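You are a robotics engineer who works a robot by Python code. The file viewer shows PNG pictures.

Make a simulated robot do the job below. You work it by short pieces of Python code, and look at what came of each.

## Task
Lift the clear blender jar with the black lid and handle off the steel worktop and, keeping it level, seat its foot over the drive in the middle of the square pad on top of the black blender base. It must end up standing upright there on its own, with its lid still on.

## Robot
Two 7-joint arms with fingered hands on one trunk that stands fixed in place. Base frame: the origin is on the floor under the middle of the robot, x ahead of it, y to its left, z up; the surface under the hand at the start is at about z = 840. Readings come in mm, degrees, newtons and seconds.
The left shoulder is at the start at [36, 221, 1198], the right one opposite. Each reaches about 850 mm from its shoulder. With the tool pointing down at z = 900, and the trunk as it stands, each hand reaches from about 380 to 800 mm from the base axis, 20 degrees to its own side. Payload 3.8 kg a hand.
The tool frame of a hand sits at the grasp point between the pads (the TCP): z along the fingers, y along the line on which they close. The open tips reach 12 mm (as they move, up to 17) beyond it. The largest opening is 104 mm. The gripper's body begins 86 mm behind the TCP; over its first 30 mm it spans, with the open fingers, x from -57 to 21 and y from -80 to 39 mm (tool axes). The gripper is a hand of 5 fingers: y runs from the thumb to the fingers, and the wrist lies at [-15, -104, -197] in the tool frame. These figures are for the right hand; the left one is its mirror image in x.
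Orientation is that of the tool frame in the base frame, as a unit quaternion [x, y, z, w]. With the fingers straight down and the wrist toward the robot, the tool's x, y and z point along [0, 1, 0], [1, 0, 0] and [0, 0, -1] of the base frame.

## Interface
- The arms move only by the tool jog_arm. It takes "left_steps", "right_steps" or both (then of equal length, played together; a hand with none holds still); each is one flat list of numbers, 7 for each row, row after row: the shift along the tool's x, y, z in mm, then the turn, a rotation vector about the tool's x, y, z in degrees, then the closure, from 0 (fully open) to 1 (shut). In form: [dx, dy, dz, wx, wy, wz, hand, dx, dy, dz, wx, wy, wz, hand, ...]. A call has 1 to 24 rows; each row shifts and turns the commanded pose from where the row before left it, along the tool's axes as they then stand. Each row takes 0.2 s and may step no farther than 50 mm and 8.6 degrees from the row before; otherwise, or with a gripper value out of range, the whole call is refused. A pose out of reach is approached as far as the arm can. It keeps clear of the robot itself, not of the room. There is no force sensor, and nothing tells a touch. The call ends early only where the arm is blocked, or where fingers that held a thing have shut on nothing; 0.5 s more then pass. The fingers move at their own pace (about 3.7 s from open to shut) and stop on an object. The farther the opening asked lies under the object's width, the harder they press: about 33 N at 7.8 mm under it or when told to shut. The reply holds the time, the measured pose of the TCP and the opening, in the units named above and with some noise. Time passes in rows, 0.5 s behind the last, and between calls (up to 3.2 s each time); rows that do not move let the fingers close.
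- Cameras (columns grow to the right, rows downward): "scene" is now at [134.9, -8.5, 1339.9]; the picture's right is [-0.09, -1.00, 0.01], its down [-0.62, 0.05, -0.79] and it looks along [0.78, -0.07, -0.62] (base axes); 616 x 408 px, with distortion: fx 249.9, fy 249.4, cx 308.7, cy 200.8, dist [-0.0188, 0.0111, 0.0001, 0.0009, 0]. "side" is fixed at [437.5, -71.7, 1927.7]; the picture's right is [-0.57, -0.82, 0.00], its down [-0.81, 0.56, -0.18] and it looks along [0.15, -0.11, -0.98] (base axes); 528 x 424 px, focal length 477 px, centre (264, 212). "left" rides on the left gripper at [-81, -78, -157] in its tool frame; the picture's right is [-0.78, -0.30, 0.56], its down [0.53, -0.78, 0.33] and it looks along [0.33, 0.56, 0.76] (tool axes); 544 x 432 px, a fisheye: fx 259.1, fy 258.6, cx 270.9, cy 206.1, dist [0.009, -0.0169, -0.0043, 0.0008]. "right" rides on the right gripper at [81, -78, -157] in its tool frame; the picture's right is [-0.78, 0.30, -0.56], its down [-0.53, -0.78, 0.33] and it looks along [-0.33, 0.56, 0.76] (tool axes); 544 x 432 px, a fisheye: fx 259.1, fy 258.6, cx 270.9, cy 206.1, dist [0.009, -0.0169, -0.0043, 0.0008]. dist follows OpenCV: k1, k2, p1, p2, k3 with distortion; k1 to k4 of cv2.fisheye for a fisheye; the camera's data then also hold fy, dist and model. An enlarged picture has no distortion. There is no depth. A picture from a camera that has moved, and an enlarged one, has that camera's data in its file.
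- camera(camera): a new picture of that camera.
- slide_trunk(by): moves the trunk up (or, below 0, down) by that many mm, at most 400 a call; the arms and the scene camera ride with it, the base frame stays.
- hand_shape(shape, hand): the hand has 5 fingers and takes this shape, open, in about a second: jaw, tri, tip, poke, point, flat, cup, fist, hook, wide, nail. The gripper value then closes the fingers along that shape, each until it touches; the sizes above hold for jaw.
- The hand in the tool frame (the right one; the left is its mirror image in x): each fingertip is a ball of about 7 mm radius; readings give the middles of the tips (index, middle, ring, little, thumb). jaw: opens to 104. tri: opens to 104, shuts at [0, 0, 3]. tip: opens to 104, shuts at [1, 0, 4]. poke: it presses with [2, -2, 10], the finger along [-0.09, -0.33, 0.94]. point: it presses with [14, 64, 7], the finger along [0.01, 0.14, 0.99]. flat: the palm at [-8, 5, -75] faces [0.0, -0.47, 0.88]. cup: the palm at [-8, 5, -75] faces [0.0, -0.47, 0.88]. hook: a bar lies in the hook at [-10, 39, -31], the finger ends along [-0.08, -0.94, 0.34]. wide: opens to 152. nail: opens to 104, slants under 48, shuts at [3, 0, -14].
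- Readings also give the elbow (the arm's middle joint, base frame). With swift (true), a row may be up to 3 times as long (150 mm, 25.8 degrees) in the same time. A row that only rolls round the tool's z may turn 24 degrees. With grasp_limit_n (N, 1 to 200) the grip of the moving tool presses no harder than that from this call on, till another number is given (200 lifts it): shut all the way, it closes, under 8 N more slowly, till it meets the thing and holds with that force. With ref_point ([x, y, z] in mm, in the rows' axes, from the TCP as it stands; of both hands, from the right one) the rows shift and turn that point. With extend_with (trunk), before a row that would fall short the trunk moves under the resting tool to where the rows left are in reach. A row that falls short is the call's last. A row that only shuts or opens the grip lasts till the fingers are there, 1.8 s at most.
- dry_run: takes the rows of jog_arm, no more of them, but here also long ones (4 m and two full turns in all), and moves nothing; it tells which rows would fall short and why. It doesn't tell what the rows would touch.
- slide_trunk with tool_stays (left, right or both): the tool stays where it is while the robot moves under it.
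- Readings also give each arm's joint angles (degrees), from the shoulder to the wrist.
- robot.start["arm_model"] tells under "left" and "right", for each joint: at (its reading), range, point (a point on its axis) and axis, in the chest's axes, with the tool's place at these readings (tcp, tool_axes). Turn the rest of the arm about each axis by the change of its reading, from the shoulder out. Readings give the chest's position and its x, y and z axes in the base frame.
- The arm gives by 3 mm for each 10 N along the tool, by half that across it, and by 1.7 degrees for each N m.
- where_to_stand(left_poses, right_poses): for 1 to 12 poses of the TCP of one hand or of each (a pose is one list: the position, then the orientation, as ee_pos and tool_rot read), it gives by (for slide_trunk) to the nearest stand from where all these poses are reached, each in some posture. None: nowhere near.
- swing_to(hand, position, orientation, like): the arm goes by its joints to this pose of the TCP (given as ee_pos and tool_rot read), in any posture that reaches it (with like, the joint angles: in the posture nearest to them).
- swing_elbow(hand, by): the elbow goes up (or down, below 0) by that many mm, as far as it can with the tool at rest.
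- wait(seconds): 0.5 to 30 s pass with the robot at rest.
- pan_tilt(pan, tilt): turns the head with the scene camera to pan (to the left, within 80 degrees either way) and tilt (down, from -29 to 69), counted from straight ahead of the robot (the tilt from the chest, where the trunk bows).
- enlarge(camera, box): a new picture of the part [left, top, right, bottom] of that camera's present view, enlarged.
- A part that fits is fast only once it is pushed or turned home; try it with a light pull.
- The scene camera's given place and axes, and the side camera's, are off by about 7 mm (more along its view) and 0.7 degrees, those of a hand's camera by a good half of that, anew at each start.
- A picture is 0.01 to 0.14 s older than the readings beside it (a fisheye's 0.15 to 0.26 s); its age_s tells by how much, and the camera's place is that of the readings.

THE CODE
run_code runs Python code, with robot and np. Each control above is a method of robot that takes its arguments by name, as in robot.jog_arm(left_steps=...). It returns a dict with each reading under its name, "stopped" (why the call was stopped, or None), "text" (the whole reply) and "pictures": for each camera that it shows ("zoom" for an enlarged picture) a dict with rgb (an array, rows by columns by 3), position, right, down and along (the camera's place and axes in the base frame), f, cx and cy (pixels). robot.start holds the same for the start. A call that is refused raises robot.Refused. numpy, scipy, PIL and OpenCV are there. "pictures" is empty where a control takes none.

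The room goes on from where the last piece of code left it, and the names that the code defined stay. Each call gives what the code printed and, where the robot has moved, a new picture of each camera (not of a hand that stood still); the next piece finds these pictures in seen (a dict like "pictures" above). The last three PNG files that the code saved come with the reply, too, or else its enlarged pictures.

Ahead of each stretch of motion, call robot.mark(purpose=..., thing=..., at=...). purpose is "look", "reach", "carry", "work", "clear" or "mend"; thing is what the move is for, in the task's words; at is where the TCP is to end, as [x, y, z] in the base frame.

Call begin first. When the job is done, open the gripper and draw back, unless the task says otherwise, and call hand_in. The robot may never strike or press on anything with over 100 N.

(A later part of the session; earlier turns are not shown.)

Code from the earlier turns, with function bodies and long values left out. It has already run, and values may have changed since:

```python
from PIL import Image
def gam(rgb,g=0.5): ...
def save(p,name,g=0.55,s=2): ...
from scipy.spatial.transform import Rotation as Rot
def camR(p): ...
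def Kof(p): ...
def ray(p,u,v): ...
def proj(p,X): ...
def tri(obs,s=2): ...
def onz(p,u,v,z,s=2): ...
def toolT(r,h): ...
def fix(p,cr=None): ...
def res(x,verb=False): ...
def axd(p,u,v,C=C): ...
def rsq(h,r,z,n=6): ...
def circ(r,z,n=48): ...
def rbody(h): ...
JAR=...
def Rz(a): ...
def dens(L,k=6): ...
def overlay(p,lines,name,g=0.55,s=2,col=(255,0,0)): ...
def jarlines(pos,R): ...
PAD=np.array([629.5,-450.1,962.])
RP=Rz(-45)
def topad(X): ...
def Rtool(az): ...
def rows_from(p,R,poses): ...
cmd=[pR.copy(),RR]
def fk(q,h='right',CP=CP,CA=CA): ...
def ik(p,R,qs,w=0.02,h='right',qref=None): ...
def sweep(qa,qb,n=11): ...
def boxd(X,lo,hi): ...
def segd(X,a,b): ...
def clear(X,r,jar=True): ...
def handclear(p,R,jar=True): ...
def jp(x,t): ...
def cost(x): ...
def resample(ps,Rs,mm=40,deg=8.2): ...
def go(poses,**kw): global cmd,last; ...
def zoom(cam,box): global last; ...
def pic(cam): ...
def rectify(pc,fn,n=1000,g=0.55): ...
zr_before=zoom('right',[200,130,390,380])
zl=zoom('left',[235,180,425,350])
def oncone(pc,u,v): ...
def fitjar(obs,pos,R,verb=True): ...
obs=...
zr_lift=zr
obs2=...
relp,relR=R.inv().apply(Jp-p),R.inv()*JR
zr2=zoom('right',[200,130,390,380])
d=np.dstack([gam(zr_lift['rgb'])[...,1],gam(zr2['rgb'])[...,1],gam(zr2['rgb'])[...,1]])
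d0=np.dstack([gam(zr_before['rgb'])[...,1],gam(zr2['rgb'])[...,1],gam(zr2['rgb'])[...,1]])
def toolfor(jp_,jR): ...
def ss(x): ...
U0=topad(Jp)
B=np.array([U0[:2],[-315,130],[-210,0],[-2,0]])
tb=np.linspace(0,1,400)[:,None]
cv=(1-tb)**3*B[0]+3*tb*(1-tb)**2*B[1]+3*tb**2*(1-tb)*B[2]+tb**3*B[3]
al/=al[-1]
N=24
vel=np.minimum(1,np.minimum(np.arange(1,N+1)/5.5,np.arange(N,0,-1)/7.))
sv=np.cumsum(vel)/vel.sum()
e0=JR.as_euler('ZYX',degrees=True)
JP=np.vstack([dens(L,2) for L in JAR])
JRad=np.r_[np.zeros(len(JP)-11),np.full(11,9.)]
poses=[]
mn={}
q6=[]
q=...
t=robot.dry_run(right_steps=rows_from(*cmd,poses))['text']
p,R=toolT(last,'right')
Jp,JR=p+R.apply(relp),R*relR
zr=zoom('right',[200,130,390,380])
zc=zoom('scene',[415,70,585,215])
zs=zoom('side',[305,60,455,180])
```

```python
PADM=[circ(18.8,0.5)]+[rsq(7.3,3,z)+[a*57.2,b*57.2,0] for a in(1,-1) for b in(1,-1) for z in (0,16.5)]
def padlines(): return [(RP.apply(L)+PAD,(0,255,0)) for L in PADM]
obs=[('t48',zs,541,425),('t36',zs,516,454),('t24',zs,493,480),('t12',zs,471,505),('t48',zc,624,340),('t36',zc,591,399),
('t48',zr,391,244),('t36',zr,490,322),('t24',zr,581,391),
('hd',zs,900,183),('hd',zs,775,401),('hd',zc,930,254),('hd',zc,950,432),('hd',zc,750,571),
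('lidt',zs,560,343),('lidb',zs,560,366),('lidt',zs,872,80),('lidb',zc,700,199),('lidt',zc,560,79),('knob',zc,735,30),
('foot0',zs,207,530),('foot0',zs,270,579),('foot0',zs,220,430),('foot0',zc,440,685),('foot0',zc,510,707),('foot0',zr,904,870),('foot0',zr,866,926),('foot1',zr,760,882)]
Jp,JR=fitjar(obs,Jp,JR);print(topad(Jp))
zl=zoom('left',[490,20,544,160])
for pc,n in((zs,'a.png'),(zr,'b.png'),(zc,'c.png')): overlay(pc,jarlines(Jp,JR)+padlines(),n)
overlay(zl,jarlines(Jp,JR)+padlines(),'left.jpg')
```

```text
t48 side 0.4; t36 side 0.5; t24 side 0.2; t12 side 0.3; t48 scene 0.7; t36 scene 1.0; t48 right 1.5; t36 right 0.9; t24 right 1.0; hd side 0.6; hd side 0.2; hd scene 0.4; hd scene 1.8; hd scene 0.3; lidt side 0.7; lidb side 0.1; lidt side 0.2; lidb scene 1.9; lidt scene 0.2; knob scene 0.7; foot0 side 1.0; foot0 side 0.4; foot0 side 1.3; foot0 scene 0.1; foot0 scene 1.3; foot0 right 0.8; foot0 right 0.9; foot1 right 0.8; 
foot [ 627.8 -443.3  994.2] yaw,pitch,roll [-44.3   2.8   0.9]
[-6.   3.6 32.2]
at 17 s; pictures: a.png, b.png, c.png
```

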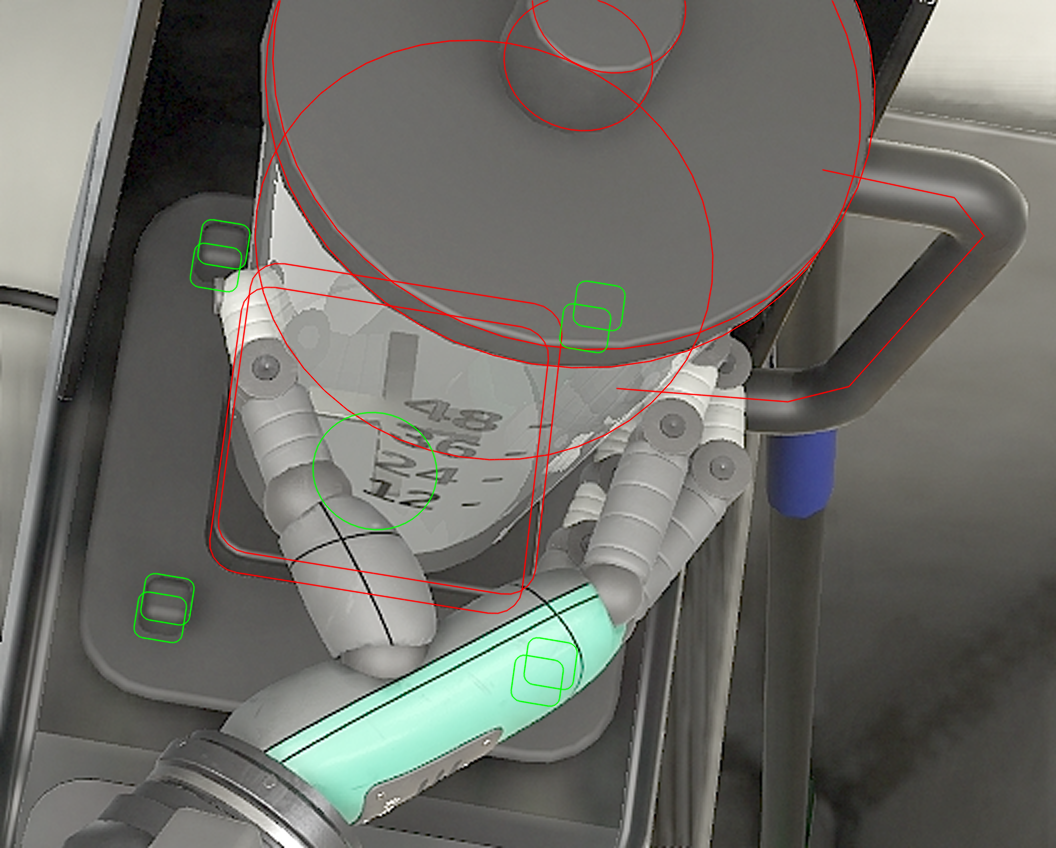

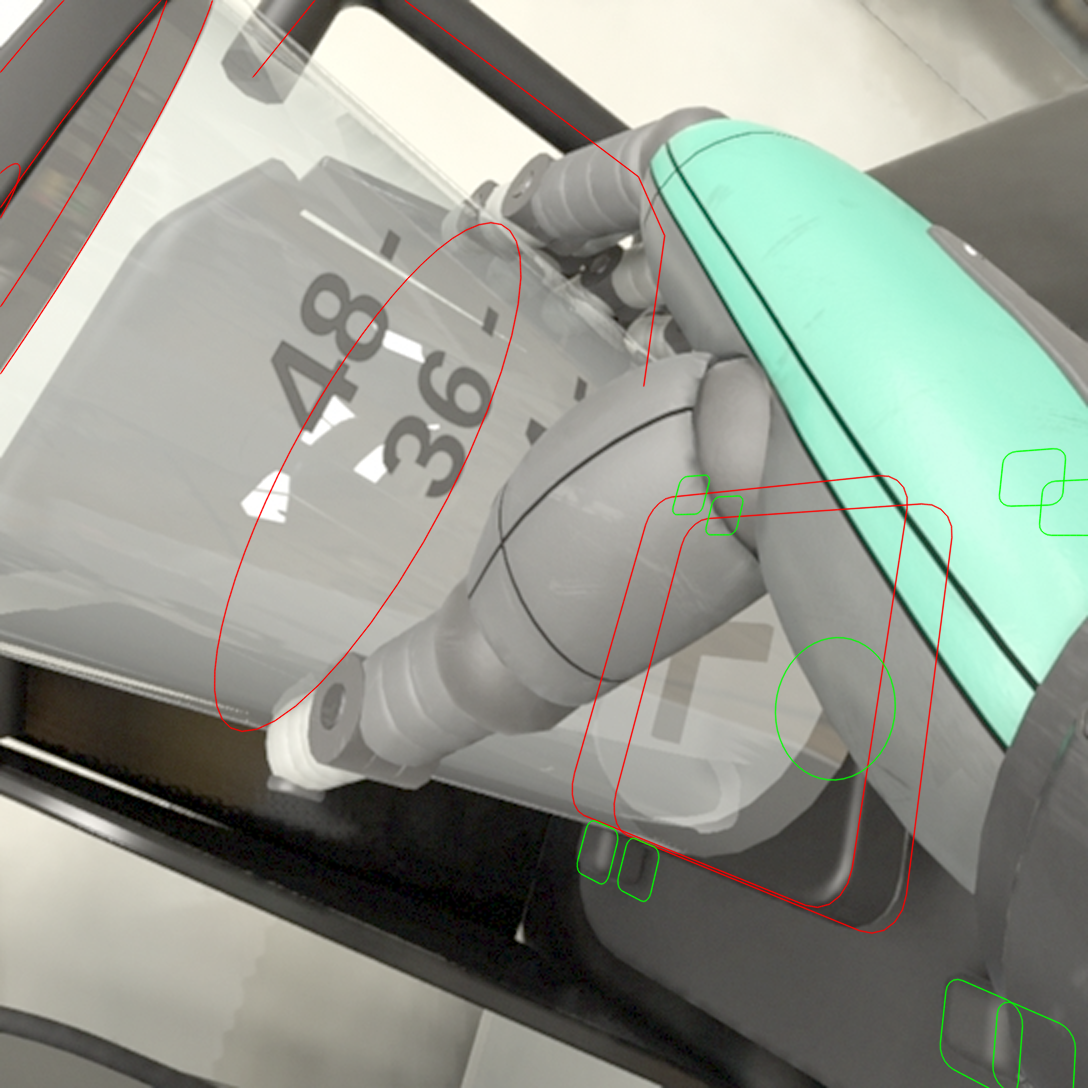

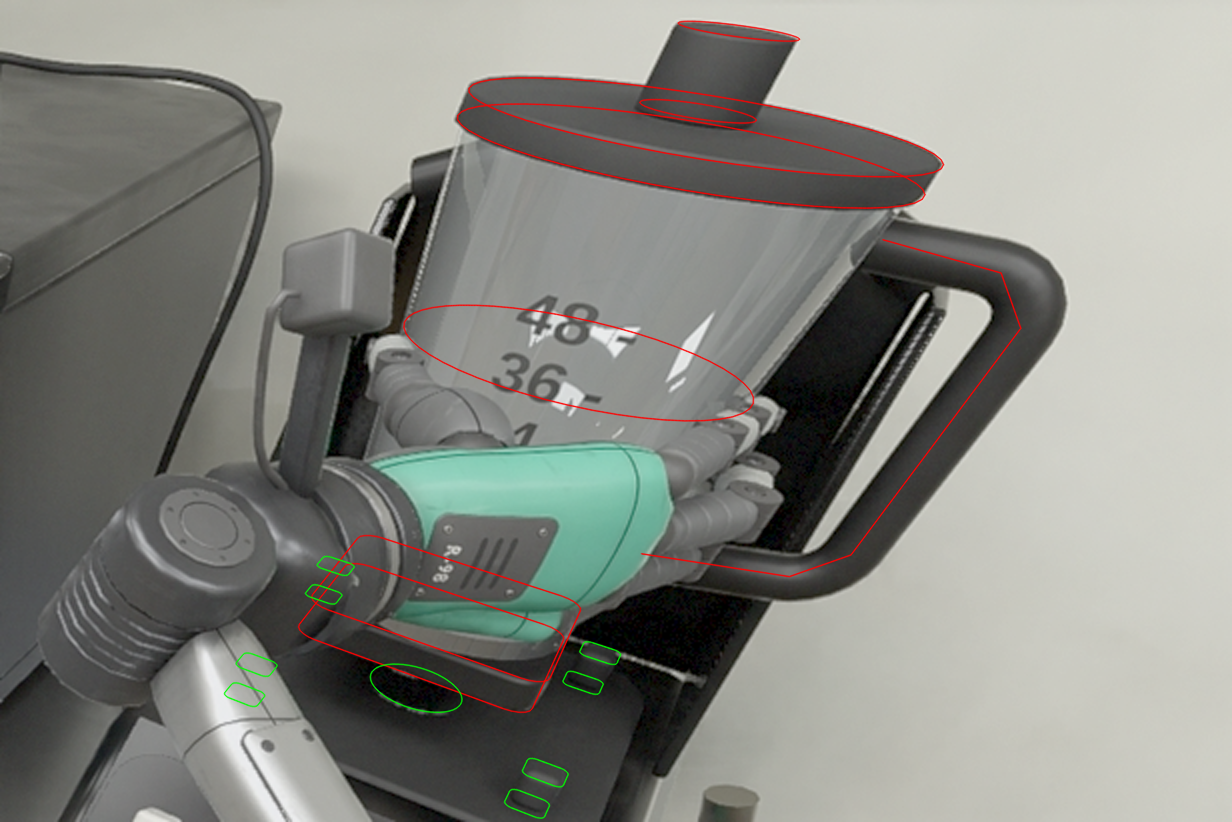

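View /workdir/runs/start0/left.jpg

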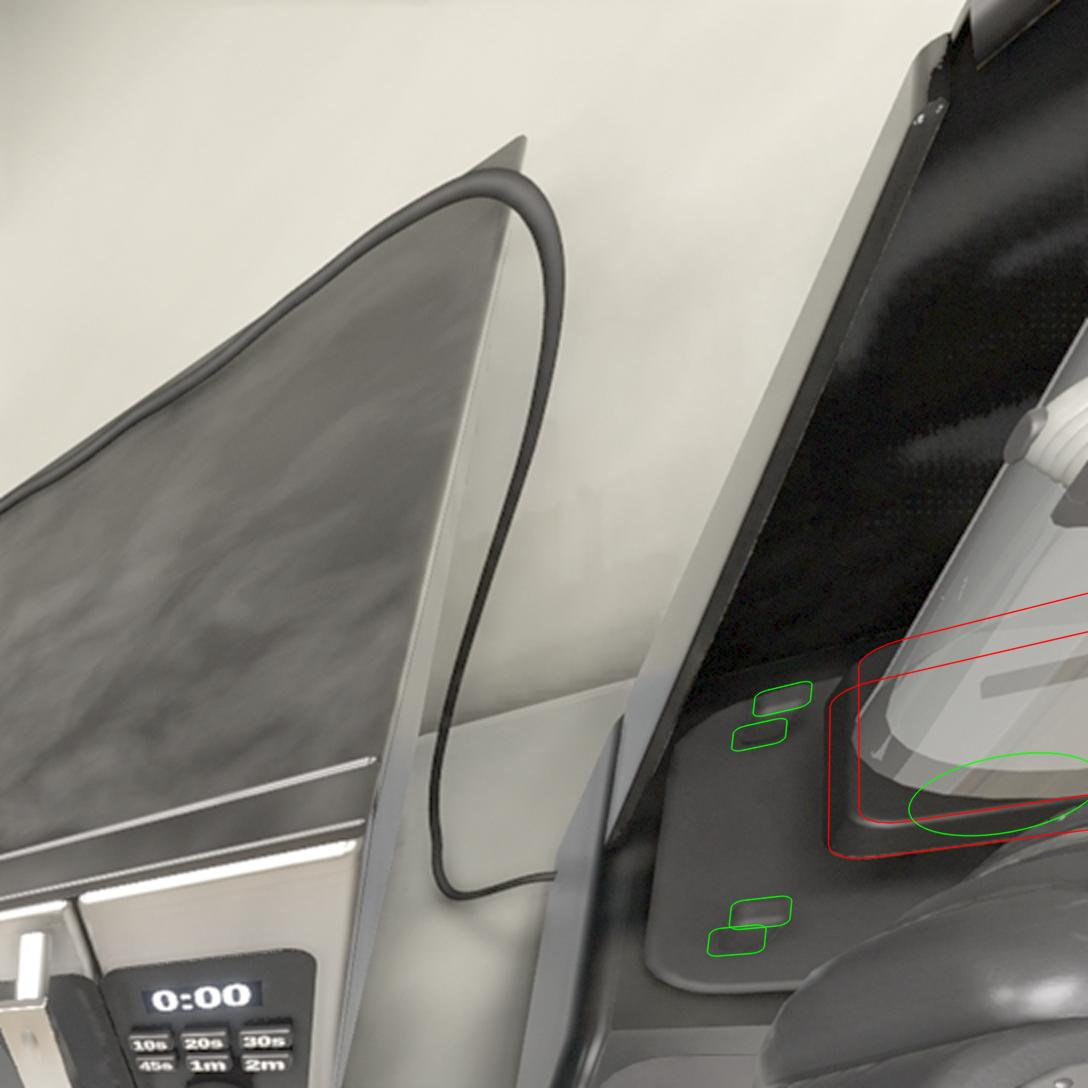

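```python
# jar pose relative to the commanded tool pose, so that steady offsets cancel
relp,relR=cmd[1].inv().apply(Jp-cmd[0]),cmd[1].inv()*JR
U=topad(Jp);e=JR.as_euler('ZYX',degrees=True);poses=[]
for k,z in [(.3,31),(.7,28),(1,23),(1,16),(1,9),(1,4),(1,.5),(1,-1.5)]:
    u=np.r_[U[:2]*(1-k)+k*np.array([1.2,0]),z];jR=Rot.from_euler('ZYX',e*(1-k)+k*np.array([-45,-0.4,0]),degrees=True)
    poses.append((*toolfor(RP.apply(u)+PAD,jR),0.45))
robot.mark(purpose='carry',thing='clear blender jar',at=[float(v) for v in poses[-1][0]])
r=go(poses)
zr=zoom('right',[200,130,390,380]);zc=zoom('scene',[415,80,585,225]);zs=zoom('side',[305,50,455,180])
for pc,n in((zs,'a.png'),(zr,'b.png'),(zc,'c.png')): overlay(pc,jarlines(PAD,RP)+padlines(),n)
```

```text
clock: 19.2
left_ee_pos: [587.1, 2.3, 1177.7]
left_tool_rot: [0.707, 0.707, 0.0, 0.0]
left_grip_width: 103.5
left_shape: jaw
left_fingertips: [[-5.0, 57.7, 2.4], [10.8, 58.5, 3.7], [27.7, 60.1, 0.5], [42.8, 56.3, -18.7], [0.6, -58.7, 2.0]]
left_joint angles: [85.3, 4.4, -43.2, 77.2, 32.1, -106.8, 42.6]
left_elbow: [327.0, 224.3, 1168.3]
right_ee_pos: [616.6, -444.3, 1078.6]
right_tool_rot: [0.639, -0.203, 0.703, 0.237]
right_grip_width: 98.3
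right_shape: wide
right_fingertips: [[5.7, 58.9, 2.4], [-11.4, 58.8, 4.1], [-28.4, 56.4, 0.9], [-43.0, 50.2, -16.1], [0.7, -59.3, 1.0]]
right_joint angles: [36.9, 20.1, -18.7, 81.0, 113.1, 86.8, -13.1]
right_elbow: [206.3, -314.4, 977.4]
right joints allow a turn about the tool's z of: [110.0, -180.0]
trunk travel left (down, up): [-273.0, 184.0]
chest position: [-1.8, 0.8, 1201.2]
chest axes: [[0.996, 0.0001, -0.0898], [-0.0001, 1.0, 0.0], [0.0898, 0.0, 0.996]]
head pan, tilt: [-5.0, 32.9]
stopped None err [-0.5 -1.3  2.8] [-0.1  0.1  0.1]
at 19 s; pictures: scene, right, side, a.png, b.png, c.png
```

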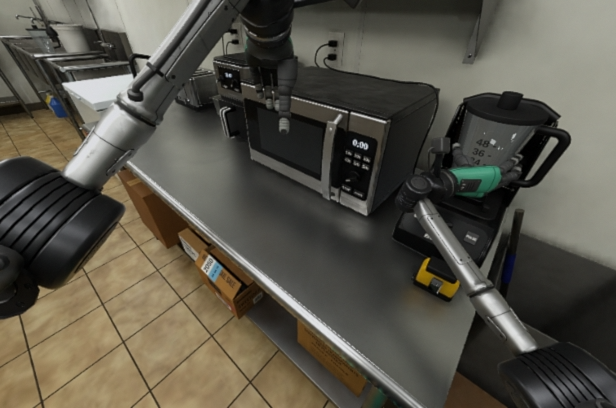

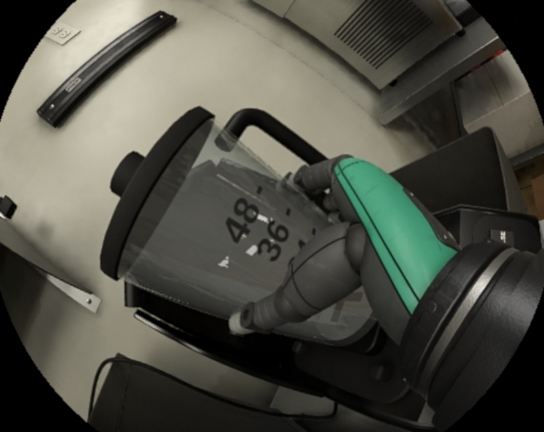

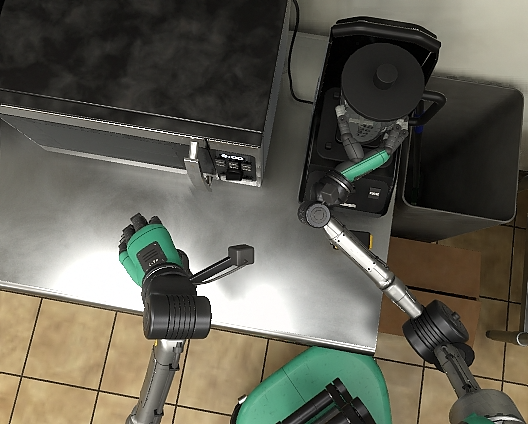

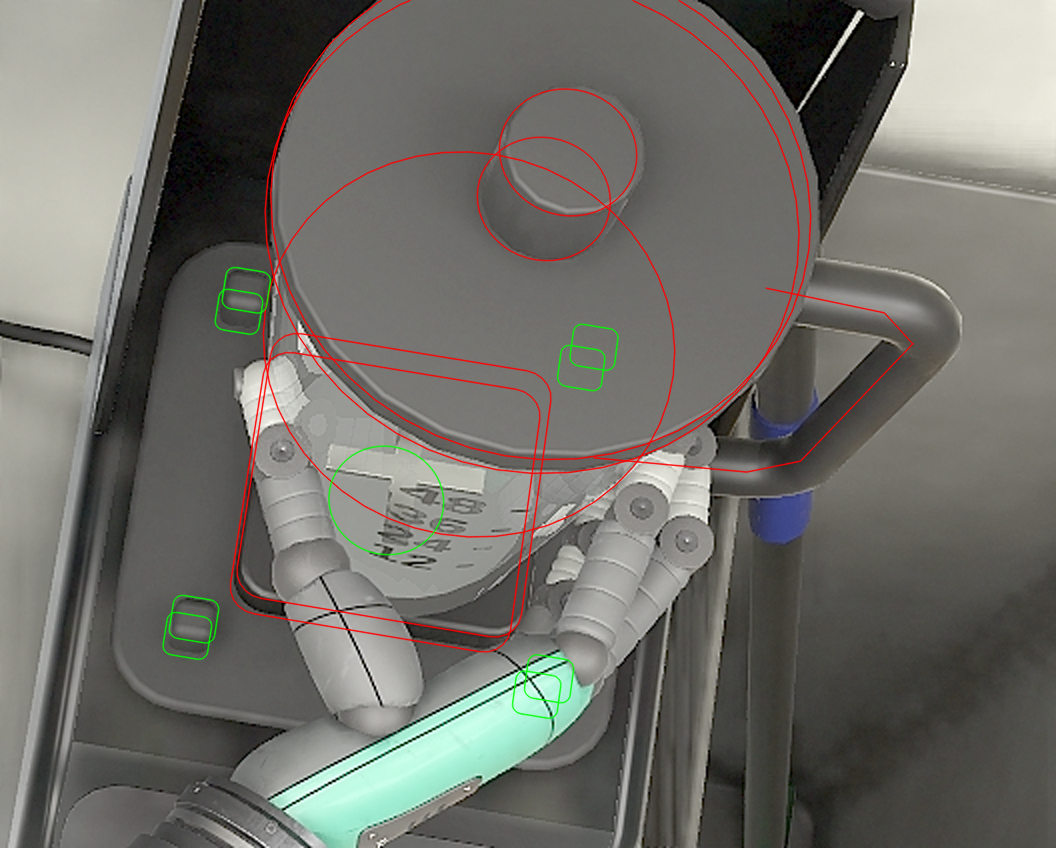

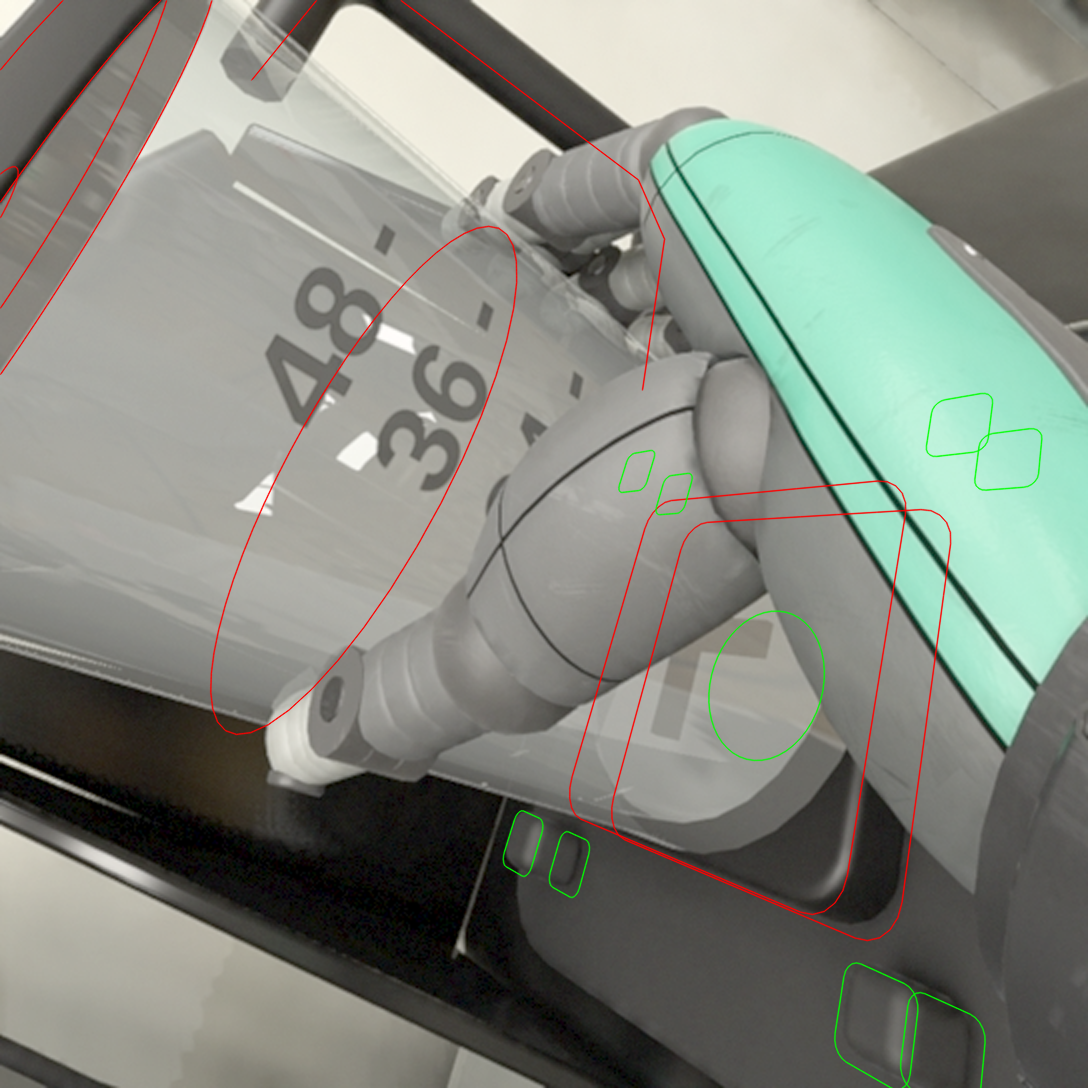

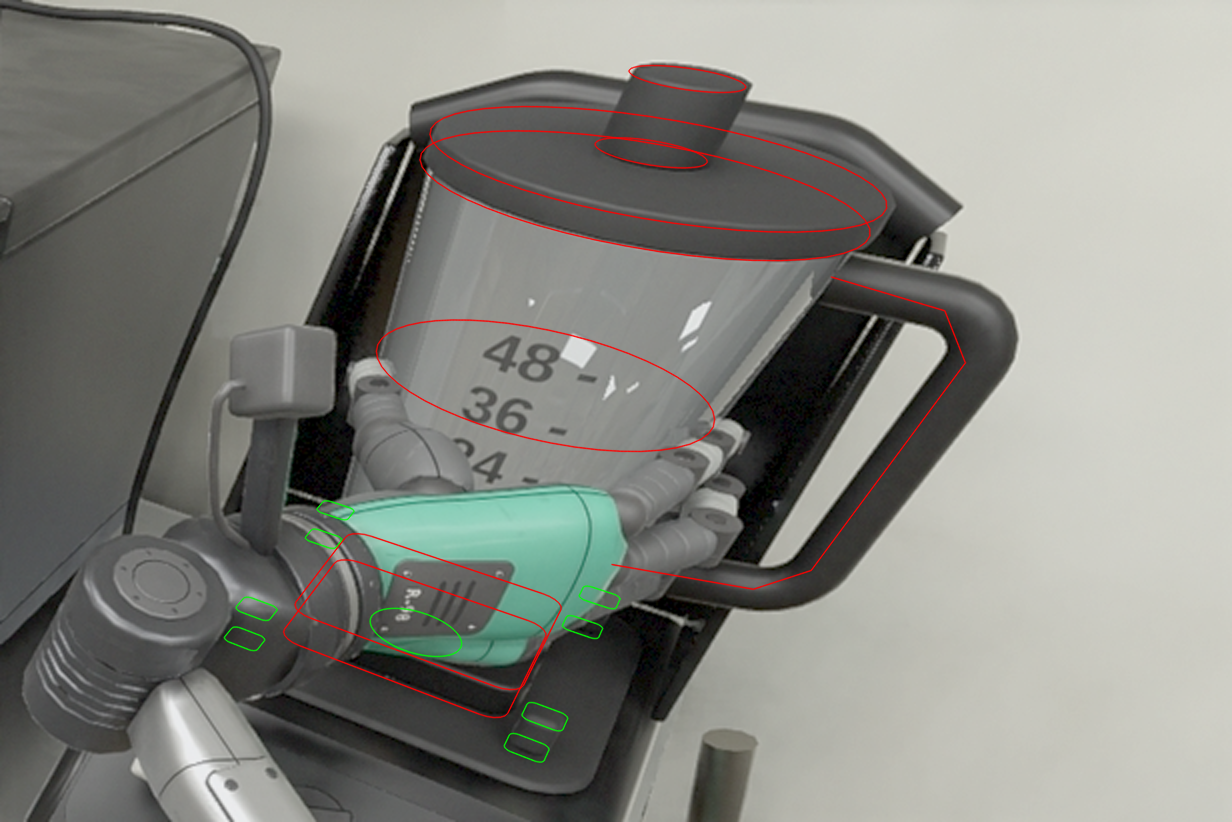

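```python
a,Ra=cmd[0].copy(),cmd[1]
zd=Ra.apply([0,0,1.]);zd[2]=0;zd/=np.linalg.norm(zd)
poses=[(a,Ra,0.05)]+[(a-zd*s+[0,0,h],Ra,0.05) for s,h in[(6,2),(20,4),(42,7),(70,11),(98,15),(120,18),(130,20)]]
t=robot.dry_run(right_steps=rows_from(*cmd,poses))['text'];assert t.startswith('every row'),t
robot.mark(purpose='clear',thing='clear blender jar',at=[float(v) for v in poses[-1][0]])
r=go(poses)
zr=zoom('right',[130,130,390,380]);zc=zoom('scene',[395,80,585,305]);zs=zoom('side',[295,30,455,260])
overlay(zs,jarlines(PAD,RP)+padlines(),'a.png');overlay(zr,jarlines(PAD,RP)+padlines(),'b.png');save(zc,'c.png')
```

```text
clock: 22.9
left_ee_pos: [587.7, 1.7, 1178.3]
left_tool_rot: [0.707, 0.707, 0.0, 0.0]
left_grip_width: 103.5
left_shape: jaw
left_fingertips: [[-5.0, 57.7, 2.4], [10.8, 58.5, 3.7], [27.7, 60.1, 0.5], [42.8, 56.3, -18.7], [0.6, -58.7, 2.0]]
left_joint angles: [85.4, 4.4, -43.1, 77.2, 32.1, -106.9, 42.6]
left_elbow: [327.0, 224.3, 1168.3]
right_ee_pos: [513.2, -367.0, 1096.4]
right_tool_rot: [0.639, -0.204, 0.703, 0.237]
right_grip_width: 144.8
right_shape: wide
right_fingertips: [[5.3, 77.6, -11.6], [-11.2, 79.0, -10.6], [-26.4, 79.3, -14.3], [-45.3, 75.1, -33.9], [1.3, -80.6, -11.8]]
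right_joint angles: [21.9, 18.0, -21.2, 108.9, 105.0, 98.2, -25.2]
right_elbow: [142.5, -301.5, 936.6]
right joints allow a turn about the tool's z of: [110.0, -200.0]
trunk travel left (down, up): [-273.0, 184.0]
chest position: [-3.0, -0.9, 1201.5]
chest axes: [[0.9959, 0.0, -0.09], [0.0, 1.0, 0.0001], [0.09, -0.0001, 0.9959]]
head pan, tilt: [-5.0, 32.9]
stopped None err [ 0.7 -1.1  0.6] [-0.   0.1  0. ]
at 23 s; pictures: scene, right, side, a.png, b.png, c.png
```

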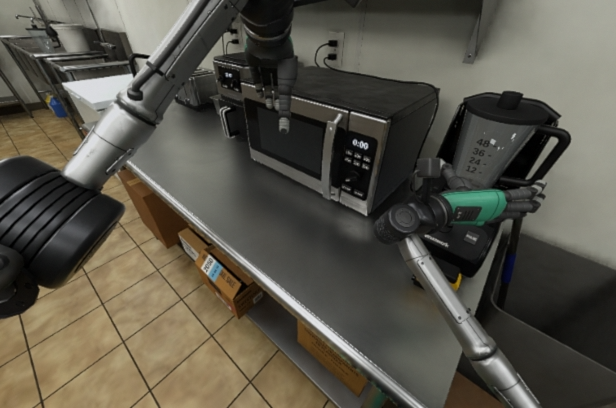

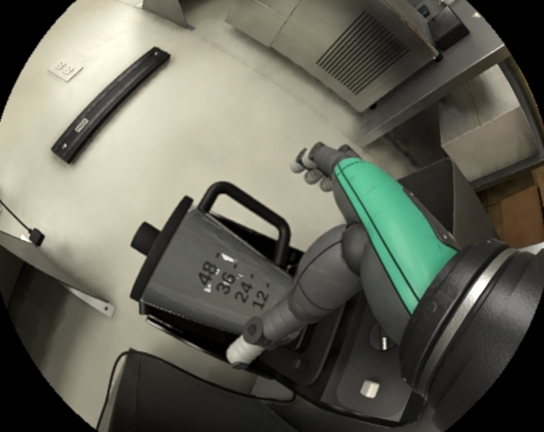

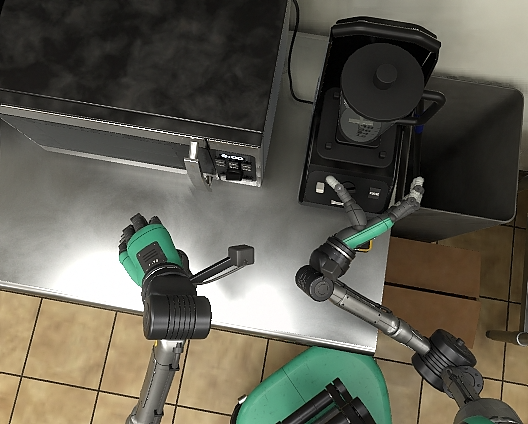

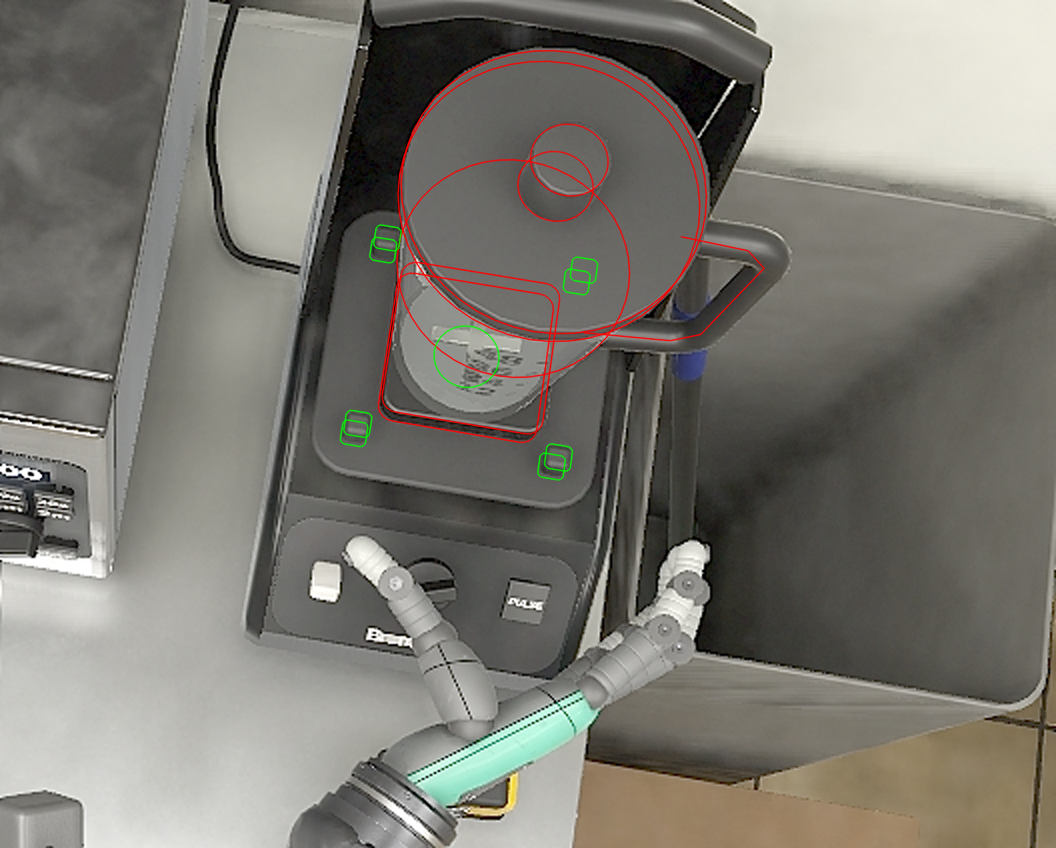

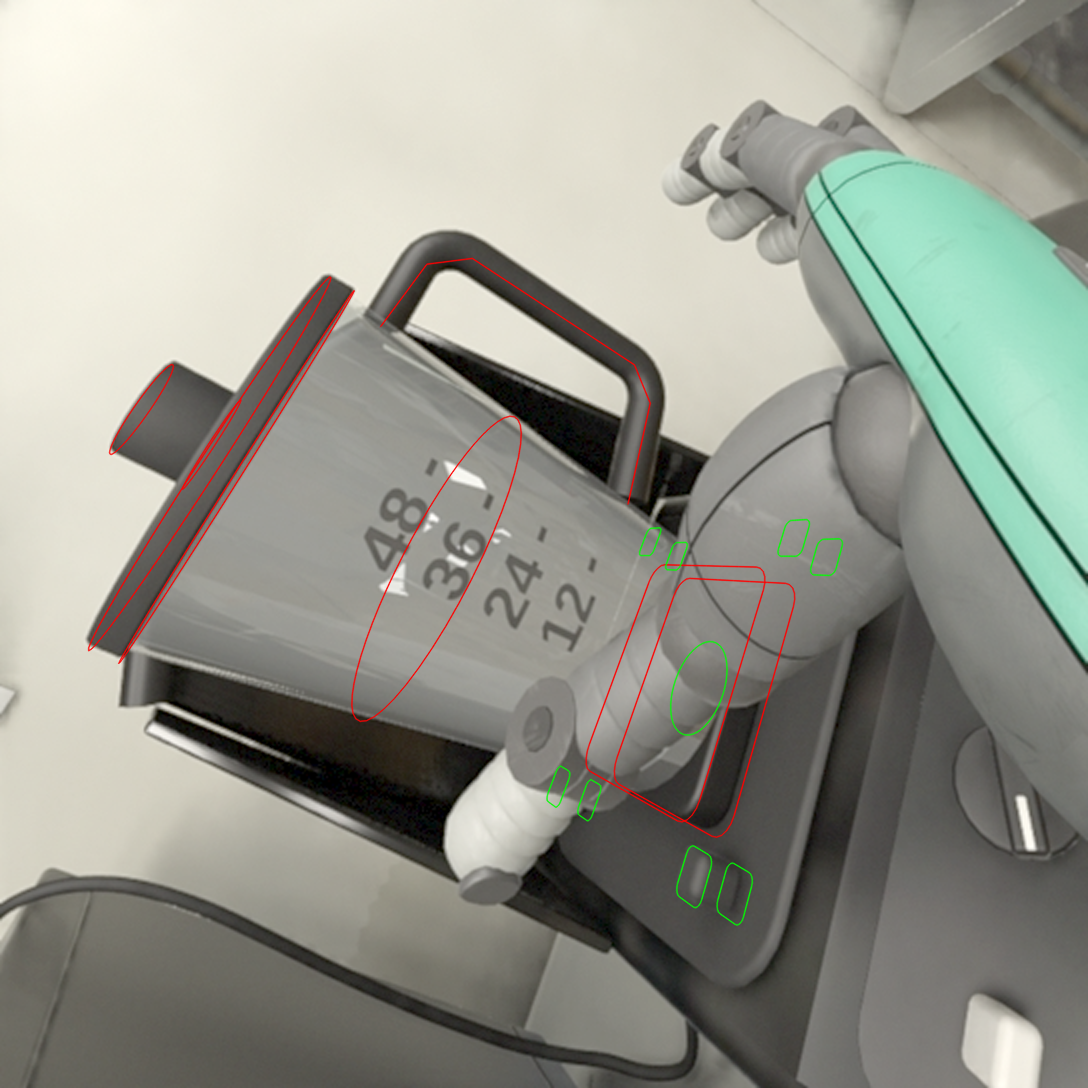

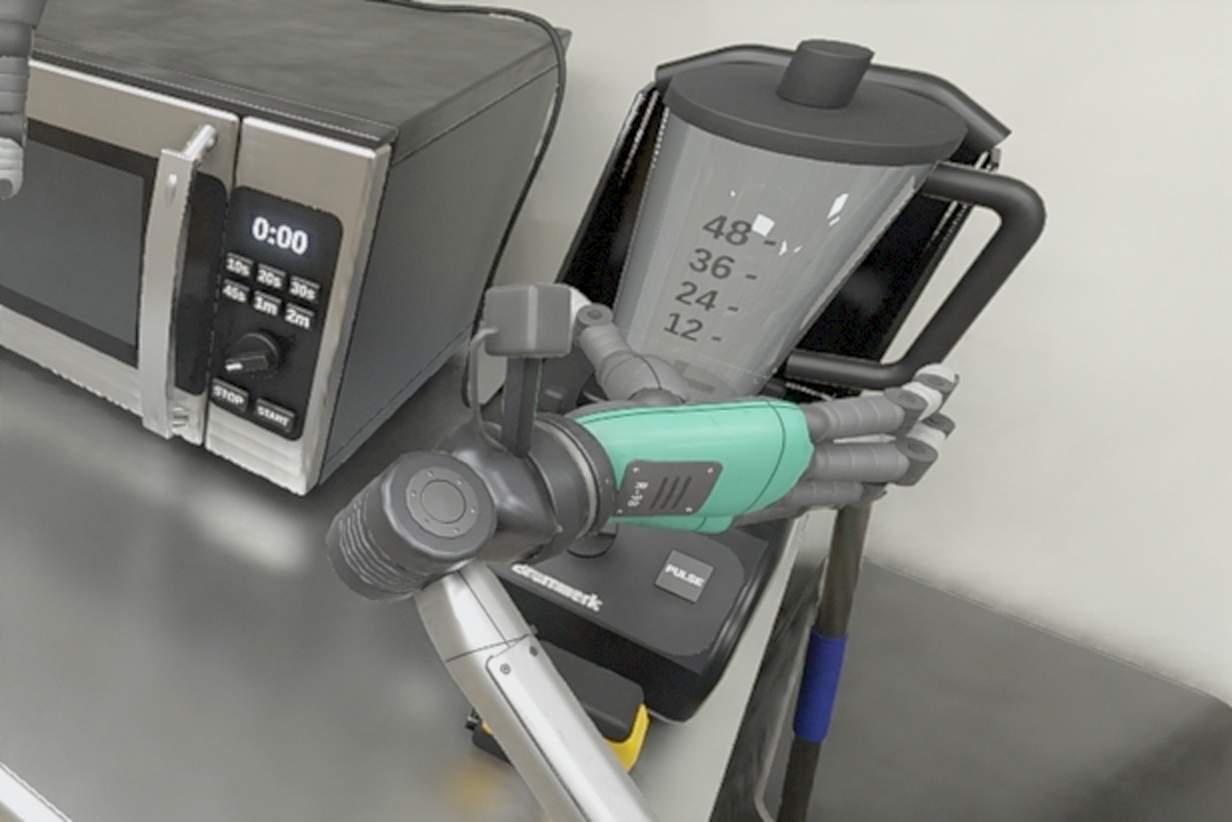

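Request:
hand_in()

```text
Handed in.
```

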